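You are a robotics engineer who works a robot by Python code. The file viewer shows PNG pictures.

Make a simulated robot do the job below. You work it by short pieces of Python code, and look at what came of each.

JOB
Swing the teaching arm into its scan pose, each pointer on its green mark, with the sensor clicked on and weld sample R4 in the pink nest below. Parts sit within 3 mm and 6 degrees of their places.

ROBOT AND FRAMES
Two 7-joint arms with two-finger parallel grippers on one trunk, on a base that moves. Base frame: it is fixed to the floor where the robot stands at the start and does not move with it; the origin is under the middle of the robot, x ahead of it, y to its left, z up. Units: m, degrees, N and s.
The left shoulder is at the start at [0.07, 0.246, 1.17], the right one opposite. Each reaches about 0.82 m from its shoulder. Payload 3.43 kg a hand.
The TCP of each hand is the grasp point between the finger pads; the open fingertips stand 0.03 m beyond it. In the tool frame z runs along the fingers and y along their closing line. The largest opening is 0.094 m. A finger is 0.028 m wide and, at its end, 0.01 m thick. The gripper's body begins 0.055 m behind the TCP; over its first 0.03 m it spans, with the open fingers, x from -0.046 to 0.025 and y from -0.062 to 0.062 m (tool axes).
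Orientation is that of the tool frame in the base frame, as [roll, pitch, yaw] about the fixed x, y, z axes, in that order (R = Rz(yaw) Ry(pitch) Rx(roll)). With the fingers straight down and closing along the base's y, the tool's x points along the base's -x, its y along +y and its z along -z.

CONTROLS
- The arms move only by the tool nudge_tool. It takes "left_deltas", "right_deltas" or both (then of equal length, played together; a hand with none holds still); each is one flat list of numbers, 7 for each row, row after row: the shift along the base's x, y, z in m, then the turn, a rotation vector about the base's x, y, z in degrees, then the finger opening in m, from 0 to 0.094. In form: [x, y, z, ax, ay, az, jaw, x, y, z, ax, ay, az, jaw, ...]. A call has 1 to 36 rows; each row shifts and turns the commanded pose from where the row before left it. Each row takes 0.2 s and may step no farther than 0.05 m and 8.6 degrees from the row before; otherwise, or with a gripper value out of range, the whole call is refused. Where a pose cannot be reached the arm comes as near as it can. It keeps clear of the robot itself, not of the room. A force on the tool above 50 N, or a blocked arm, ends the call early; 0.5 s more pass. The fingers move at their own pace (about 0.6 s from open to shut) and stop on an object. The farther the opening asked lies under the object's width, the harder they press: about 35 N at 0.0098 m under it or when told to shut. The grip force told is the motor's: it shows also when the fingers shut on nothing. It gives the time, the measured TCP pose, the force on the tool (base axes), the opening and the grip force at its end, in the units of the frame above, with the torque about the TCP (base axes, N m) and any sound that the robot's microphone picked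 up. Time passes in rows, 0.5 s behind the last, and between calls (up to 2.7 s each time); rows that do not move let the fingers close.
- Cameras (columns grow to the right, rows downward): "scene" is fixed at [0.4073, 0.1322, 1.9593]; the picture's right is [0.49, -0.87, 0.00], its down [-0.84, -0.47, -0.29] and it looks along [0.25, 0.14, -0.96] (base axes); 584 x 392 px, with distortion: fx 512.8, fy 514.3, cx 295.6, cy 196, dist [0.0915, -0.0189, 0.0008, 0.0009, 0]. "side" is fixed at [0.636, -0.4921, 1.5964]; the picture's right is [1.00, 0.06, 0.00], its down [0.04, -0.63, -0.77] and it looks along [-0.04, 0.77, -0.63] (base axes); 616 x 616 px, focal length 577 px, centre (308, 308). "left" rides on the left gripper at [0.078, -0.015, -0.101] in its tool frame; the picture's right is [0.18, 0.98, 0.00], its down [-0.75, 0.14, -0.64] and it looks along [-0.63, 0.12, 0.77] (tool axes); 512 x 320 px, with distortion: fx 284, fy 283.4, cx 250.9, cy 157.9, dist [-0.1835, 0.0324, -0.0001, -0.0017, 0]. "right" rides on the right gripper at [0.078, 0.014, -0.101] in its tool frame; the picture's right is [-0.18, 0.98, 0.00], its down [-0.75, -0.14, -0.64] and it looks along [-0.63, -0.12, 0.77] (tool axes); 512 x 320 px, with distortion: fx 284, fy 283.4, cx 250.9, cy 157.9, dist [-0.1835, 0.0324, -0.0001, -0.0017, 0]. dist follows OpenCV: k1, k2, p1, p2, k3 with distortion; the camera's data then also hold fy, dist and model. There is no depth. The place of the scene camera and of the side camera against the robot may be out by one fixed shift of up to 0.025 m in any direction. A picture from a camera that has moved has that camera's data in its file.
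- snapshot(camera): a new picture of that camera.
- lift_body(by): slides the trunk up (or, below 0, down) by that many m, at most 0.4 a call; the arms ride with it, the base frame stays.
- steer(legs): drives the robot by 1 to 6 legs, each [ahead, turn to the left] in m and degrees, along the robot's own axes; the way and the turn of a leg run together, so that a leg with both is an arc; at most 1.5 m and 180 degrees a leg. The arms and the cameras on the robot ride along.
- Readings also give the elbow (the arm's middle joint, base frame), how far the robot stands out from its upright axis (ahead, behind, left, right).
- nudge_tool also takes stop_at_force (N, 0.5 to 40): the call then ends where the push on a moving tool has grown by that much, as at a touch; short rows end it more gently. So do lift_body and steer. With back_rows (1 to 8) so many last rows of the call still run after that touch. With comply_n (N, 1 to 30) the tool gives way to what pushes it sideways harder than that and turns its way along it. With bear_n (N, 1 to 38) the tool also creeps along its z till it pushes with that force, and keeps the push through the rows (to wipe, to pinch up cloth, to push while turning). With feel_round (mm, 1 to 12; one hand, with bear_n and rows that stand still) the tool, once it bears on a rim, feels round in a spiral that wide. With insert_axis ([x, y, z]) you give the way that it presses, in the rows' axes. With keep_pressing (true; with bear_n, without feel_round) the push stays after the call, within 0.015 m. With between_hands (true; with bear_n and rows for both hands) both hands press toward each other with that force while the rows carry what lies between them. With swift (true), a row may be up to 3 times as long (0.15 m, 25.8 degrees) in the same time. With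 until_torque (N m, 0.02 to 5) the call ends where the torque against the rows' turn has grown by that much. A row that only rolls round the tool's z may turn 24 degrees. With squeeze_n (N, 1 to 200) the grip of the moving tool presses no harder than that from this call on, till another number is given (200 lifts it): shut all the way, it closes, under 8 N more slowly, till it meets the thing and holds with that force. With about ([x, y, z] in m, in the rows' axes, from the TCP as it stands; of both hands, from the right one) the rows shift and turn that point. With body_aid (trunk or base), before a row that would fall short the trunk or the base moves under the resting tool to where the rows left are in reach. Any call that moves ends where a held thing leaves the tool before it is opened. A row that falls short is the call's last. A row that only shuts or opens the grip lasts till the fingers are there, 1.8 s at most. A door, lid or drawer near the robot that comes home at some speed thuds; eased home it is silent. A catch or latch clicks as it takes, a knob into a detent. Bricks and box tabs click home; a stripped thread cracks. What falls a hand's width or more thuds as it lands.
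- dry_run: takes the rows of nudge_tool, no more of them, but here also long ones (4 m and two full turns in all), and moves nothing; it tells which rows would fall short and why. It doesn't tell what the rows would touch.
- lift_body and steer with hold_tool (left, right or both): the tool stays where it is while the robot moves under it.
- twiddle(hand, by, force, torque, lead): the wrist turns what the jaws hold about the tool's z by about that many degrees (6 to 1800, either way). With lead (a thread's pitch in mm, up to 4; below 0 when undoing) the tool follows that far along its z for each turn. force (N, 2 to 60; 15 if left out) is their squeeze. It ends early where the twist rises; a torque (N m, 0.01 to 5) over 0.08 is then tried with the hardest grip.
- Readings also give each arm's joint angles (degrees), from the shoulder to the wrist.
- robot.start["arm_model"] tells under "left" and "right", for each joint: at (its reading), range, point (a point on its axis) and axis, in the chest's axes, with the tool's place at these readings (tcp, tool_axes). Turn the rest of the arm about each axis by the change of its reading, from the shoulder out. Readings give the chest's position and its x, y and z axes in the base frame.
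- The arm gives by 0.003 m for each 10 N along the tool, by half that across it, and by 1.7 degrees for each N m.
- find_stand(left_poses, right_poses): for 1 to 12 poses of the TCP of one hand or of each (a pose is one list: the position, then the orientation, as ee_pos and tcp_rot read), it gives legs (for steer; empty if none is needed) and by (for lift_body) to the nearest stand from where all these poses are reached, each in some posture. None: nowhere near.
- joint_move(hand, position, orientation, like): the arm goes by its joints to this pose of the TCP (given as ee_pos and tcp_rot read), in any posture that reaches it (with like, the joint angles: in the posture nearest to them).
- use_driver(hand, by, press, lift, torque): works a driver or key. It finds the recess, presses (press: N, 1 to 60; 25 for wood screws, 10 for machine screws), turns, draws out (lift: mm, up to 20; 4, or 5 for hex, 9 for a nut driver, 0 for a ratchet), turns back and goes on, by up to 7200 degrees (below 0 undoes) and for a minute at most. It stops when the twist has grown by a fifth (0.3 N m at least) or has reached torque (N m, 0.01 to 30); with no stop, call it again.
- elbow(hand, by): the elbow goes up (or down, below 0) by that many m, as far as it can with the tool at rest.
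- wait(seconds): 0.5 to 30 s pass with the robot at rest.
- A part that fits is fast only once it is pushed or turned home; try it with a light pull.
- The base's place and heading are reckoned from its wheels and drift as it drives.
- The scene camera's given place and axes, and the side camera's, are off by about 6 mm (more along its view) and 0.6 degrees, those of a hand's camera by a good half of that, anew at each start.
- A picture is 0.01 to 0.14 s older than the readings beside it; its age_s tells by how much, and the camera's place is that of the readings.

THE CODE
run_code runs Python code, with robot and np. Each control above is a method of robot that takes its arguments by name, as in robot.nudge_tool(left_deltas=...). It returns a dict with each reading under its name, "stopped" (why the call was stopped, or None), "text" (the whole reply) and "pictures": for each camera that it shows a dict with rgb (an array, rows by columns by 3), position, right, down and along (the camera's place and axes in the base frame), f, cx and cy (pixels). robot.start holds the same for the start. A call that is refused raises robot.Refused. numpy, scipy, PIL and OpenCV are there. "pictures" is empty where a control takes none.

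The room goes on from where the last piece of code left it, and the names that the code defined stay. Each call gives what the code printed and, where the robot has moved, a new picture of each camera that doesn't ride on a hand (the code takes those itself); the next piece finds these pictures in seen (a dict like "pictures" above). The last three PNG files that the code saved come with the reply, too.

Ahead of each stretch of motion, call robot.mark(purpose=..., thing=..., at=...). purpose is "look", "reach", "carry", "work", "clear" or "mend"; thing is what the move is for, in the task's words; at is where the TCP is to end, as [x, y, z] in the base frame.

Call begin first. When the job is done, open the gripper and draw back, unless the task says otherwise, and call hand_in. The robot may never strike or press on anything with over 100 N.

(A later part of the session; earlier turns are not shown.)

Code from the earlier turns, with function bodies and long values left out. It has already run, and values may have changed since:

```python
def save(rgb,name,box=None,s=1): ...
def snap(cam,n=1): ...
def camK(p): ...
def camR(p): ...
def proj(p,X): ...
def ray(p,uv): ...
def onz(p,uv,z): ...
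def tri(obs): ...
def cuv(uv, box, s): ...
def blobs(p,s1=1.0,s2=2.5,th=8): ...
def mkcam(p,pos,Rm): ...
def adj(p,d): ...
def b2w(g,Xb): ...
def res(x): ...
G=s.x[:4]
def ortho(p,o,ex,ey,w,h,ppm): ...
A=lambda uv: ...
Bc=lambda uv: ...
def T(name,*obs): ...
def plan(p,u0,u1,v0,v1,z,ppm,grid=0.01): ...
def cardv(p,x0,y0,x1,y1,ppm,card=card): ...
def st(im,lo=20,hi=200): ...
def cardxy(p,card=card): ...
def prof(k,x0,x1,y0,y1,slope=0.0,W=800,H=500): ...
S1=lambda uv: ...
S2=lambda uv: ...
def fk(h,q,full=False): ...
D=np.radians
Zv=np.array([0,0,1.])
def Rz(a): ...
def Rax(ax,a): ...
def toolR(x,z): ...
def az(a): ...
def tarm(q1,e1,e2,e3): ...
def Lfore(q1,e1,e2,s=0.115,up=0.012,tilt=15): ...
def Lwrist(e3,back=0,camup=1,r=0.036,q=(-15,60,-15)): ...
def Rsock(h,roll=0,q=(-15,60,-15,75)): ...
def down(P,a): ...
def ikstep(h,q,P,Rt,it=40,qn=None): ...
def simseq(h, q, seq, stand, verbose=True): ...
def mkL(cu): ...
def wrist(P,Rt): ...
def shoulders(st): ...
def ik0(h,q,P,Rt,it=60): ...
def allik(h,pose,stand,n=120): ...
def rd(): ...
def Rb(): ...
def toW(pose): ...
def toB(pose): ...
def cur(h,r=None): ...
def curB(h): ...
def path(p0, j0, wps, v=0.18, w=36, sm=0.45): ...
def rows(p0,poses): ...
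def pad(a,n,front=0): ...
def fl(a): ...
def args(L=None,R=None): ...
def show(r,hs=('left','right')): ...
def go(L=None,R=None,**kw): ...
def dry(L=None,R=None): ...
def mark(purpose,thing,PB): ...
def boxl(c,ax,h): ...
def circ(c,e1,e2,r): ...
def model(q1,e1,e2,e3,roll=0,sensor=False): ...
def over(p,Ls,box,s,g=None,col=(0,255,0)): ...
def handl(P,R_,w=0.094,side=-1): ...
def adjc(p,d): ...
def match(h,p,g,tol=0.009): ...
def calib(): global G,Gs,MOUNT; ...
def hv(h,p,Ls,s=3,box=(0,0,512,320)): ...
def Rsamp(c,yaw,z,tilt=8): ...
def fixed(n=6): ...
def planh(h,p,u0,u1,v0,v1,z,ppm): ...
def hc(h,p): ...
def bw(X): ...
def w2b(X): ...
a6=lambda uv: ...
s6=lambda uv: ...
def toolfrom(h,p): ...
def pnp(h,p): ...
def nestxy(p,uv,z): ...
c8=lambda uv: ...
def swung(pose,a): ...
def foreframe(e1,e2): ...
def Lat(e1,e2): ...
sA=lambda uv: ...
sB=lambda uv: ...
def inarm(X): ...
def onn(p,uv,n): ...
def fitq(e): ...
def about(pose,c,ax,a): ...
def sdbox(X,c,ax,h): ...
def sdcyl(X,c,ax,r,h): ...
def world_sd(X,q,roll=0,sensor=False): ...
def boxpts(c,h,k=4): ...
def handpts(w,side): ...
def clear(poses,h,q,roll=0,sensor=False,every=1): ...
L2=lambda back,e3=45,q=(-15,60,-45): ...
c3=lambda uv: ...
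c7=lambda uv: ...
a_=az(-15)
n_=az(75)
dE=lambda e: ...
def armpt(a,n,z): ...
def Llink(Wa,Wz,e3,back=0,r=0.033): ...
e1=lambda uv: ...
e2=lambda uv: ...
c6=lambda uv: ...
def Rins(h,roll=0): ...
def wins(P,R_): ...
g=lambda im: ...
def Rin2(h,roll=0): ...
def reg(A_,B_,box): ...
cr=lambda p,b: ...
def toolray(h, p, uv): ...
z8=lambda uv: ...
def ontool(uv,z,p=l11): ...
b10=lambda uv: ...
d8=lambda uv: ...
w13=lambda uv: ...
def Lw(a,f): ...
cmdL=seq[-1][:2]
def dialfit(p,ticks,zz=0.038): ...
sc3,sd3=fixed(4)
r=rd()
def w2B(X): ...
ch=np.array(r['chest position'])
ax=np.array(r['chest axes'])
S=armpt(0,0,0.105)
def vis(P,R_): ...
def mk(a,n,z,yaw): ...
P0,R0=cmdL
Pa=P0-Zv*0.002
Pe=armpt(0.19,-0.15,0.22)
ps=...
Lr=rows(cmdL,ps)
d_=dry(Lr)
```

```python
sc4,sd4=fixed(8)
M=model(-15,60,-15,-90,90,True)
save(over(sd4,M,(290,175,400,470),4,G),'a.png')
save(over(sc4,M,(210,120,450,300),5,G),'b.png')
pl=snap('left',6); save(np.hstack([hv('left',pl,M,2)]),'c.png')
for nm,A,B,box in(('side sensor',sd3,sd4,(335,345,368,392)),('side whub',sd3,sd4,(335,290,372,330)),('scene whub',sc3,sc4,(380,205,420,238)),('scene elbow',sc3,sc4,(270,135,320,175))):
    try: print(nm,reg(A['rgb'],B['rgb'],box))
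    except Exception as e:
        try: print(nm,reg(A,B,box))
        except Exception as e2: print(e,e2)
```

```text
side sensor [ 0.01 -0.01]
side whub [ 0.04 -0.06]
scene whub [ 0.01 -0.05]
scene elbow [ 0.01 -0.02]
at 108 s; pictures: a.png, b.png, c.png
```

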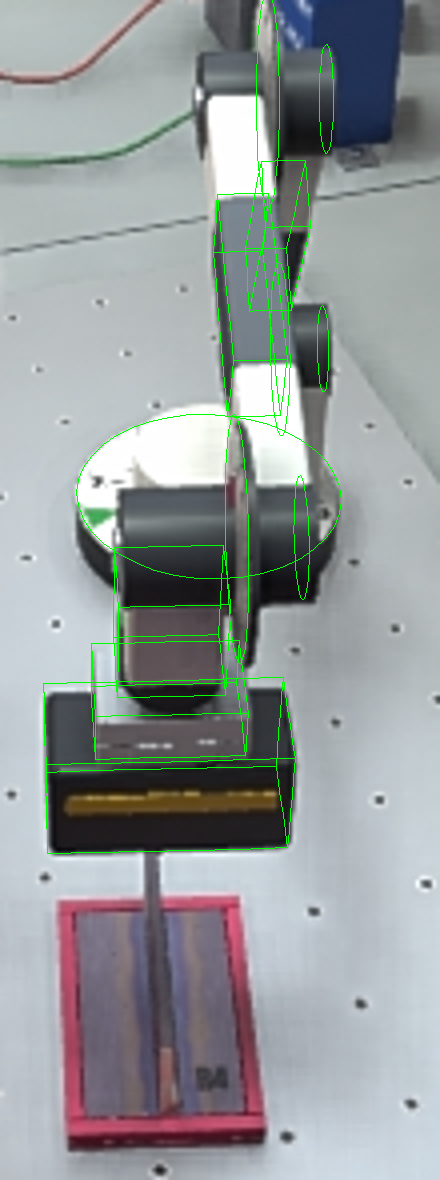

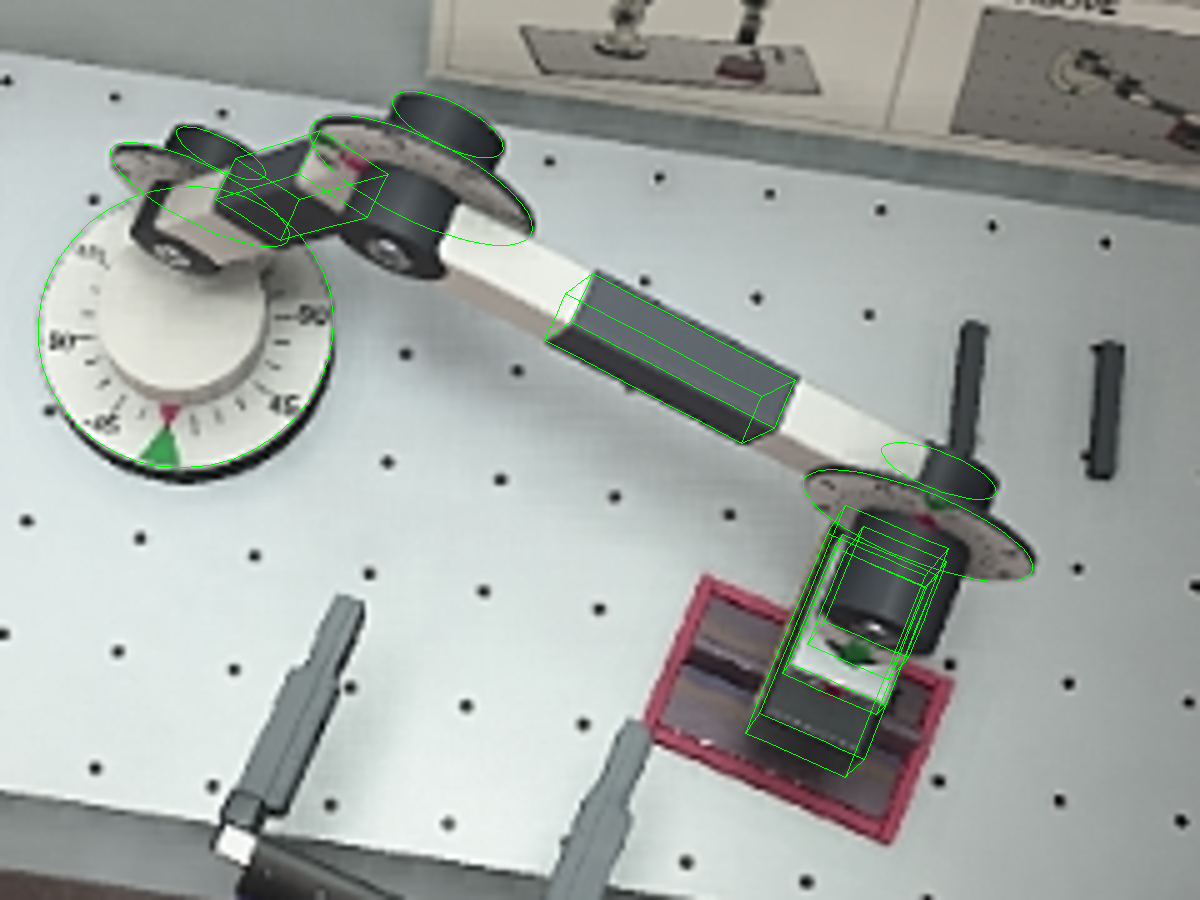

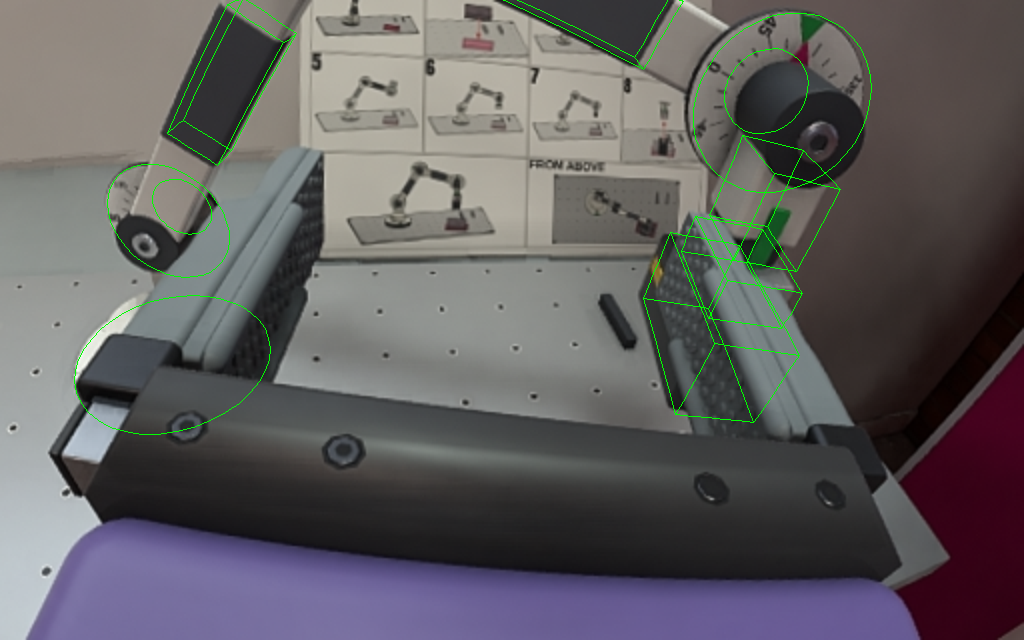

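```python
pl=snap('left',12)
save(pl['rgb'],'a.png',(150,30,450,150),5)
save(sc4['rgb'],'b.png',(290,50,500,300),5)
pr=snap('right',6); save(pr['rgb'],'c.png',None,2)
print(rd()['text'])
```

```text
clock: 108.2
left_ee_pos: [0.5141, 0.1959, 1.0936]
left_tcp_rot: [-99.4, -89.0, -75.0]
left_contact_force: [0.3, 0.1, 0.9]
left_ft_torque: [-0.02, 0.03, -0.01]
left_width: 0.094
left_grasp_force: 0.1
left_joint angles: [117.6, 6.1, 43.0, 140.5, -129.2, -132.7, 8.4]
left_elbow: [0.3624, 0.398, 1.3482]
right_ee_pos: [0.5523, -0.104, 1.2814]
right_tcp_rot: [168.9, 3.6, 179.8]
right_contact_force: [0.6, -0.2, -0.5]
right_ft_torque: [0.02, -0.03, 0.02]
right_width: 0.0928
right_grasp_force: 0.1
right_joint angles: [154.0, 79.7, 70.5, 126.9, 77.2, 133.2, -153.1]
right_elbow: [0.4529, -0.4161, 1.3014]
left joints allow a turn about the tool's z of: [70.0, -200.0]
trunk travel left (down, up): [-0.812, 0.028]
robot x, y, heading: [0.1495, 0.0296, 22.0]
stands out: [0.449, 0.272, 0.335, 0.596]
chest position: [0.1468, 0.0284, 1.2328]
chest axes: [[0.927, 0.3751, -0.0001], [-0.3751, 0.927, 0.0001], [0.0001, 0.0, 1.0]]
at 108 s; pictures: a.png, b.png, c.png
```

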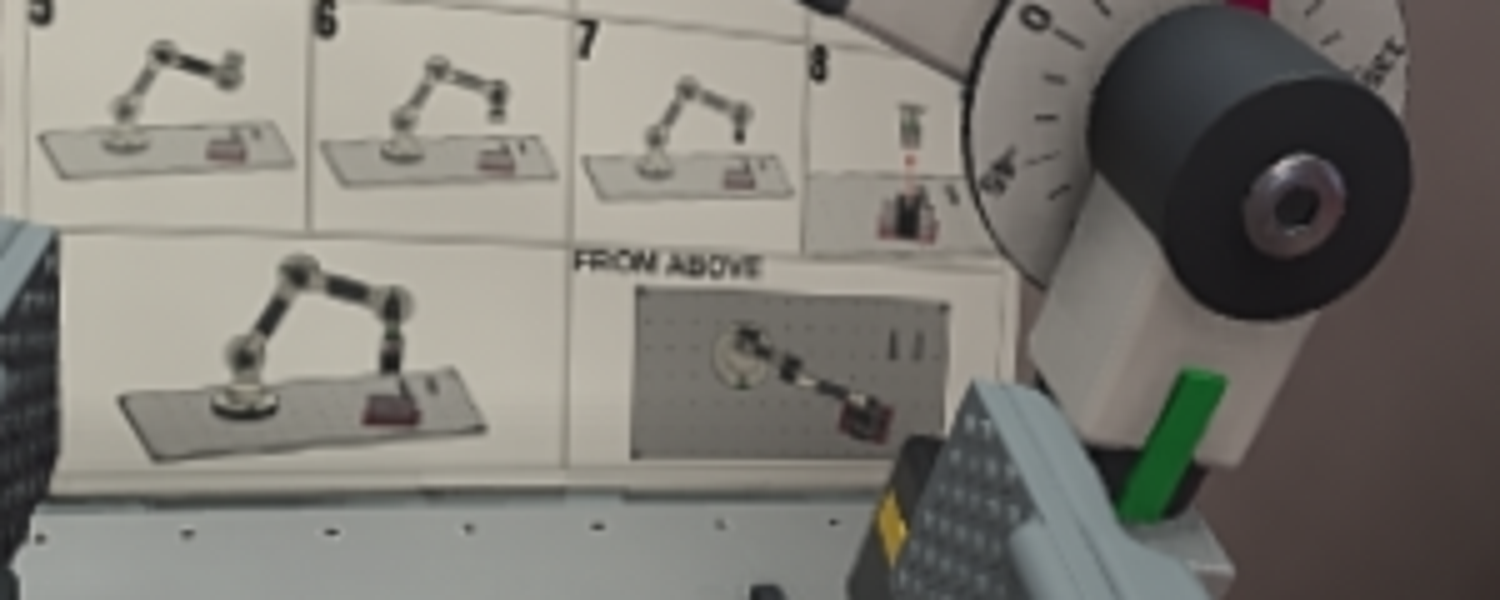

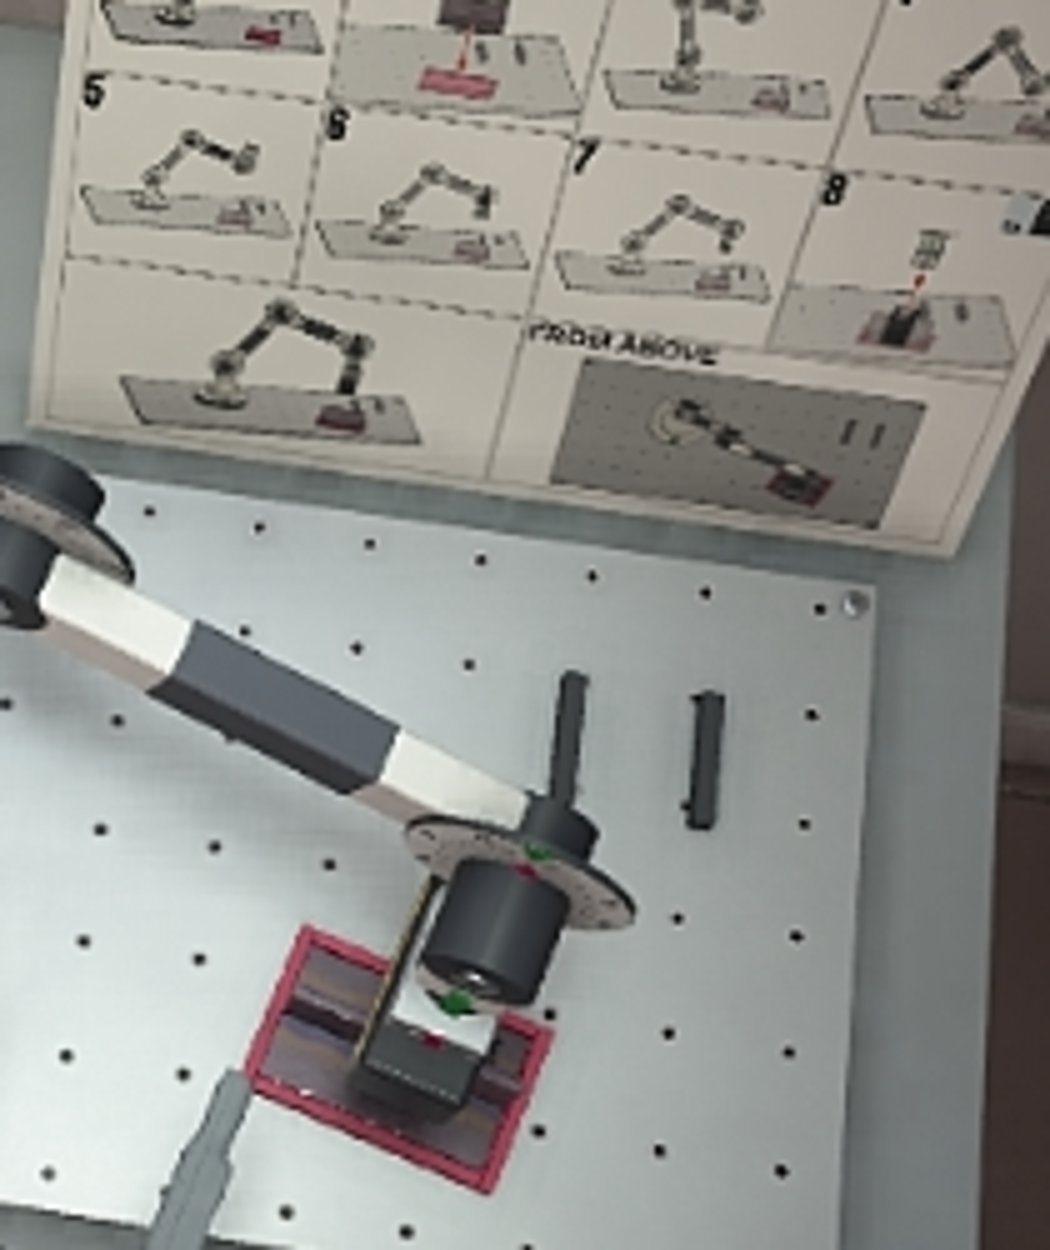

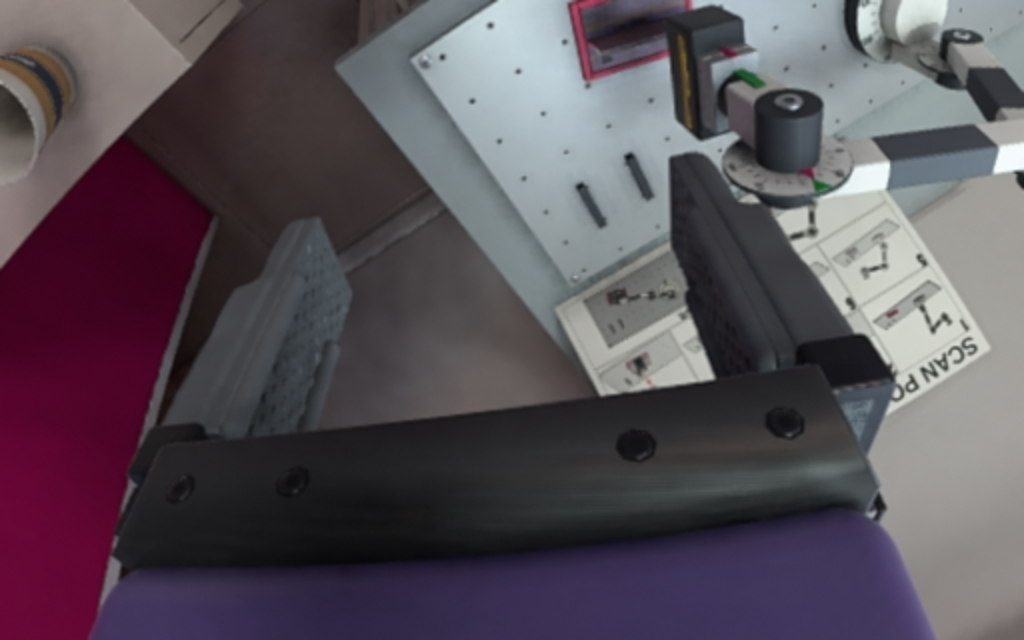

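Request:
hand_in()

```text
Handed in.
```

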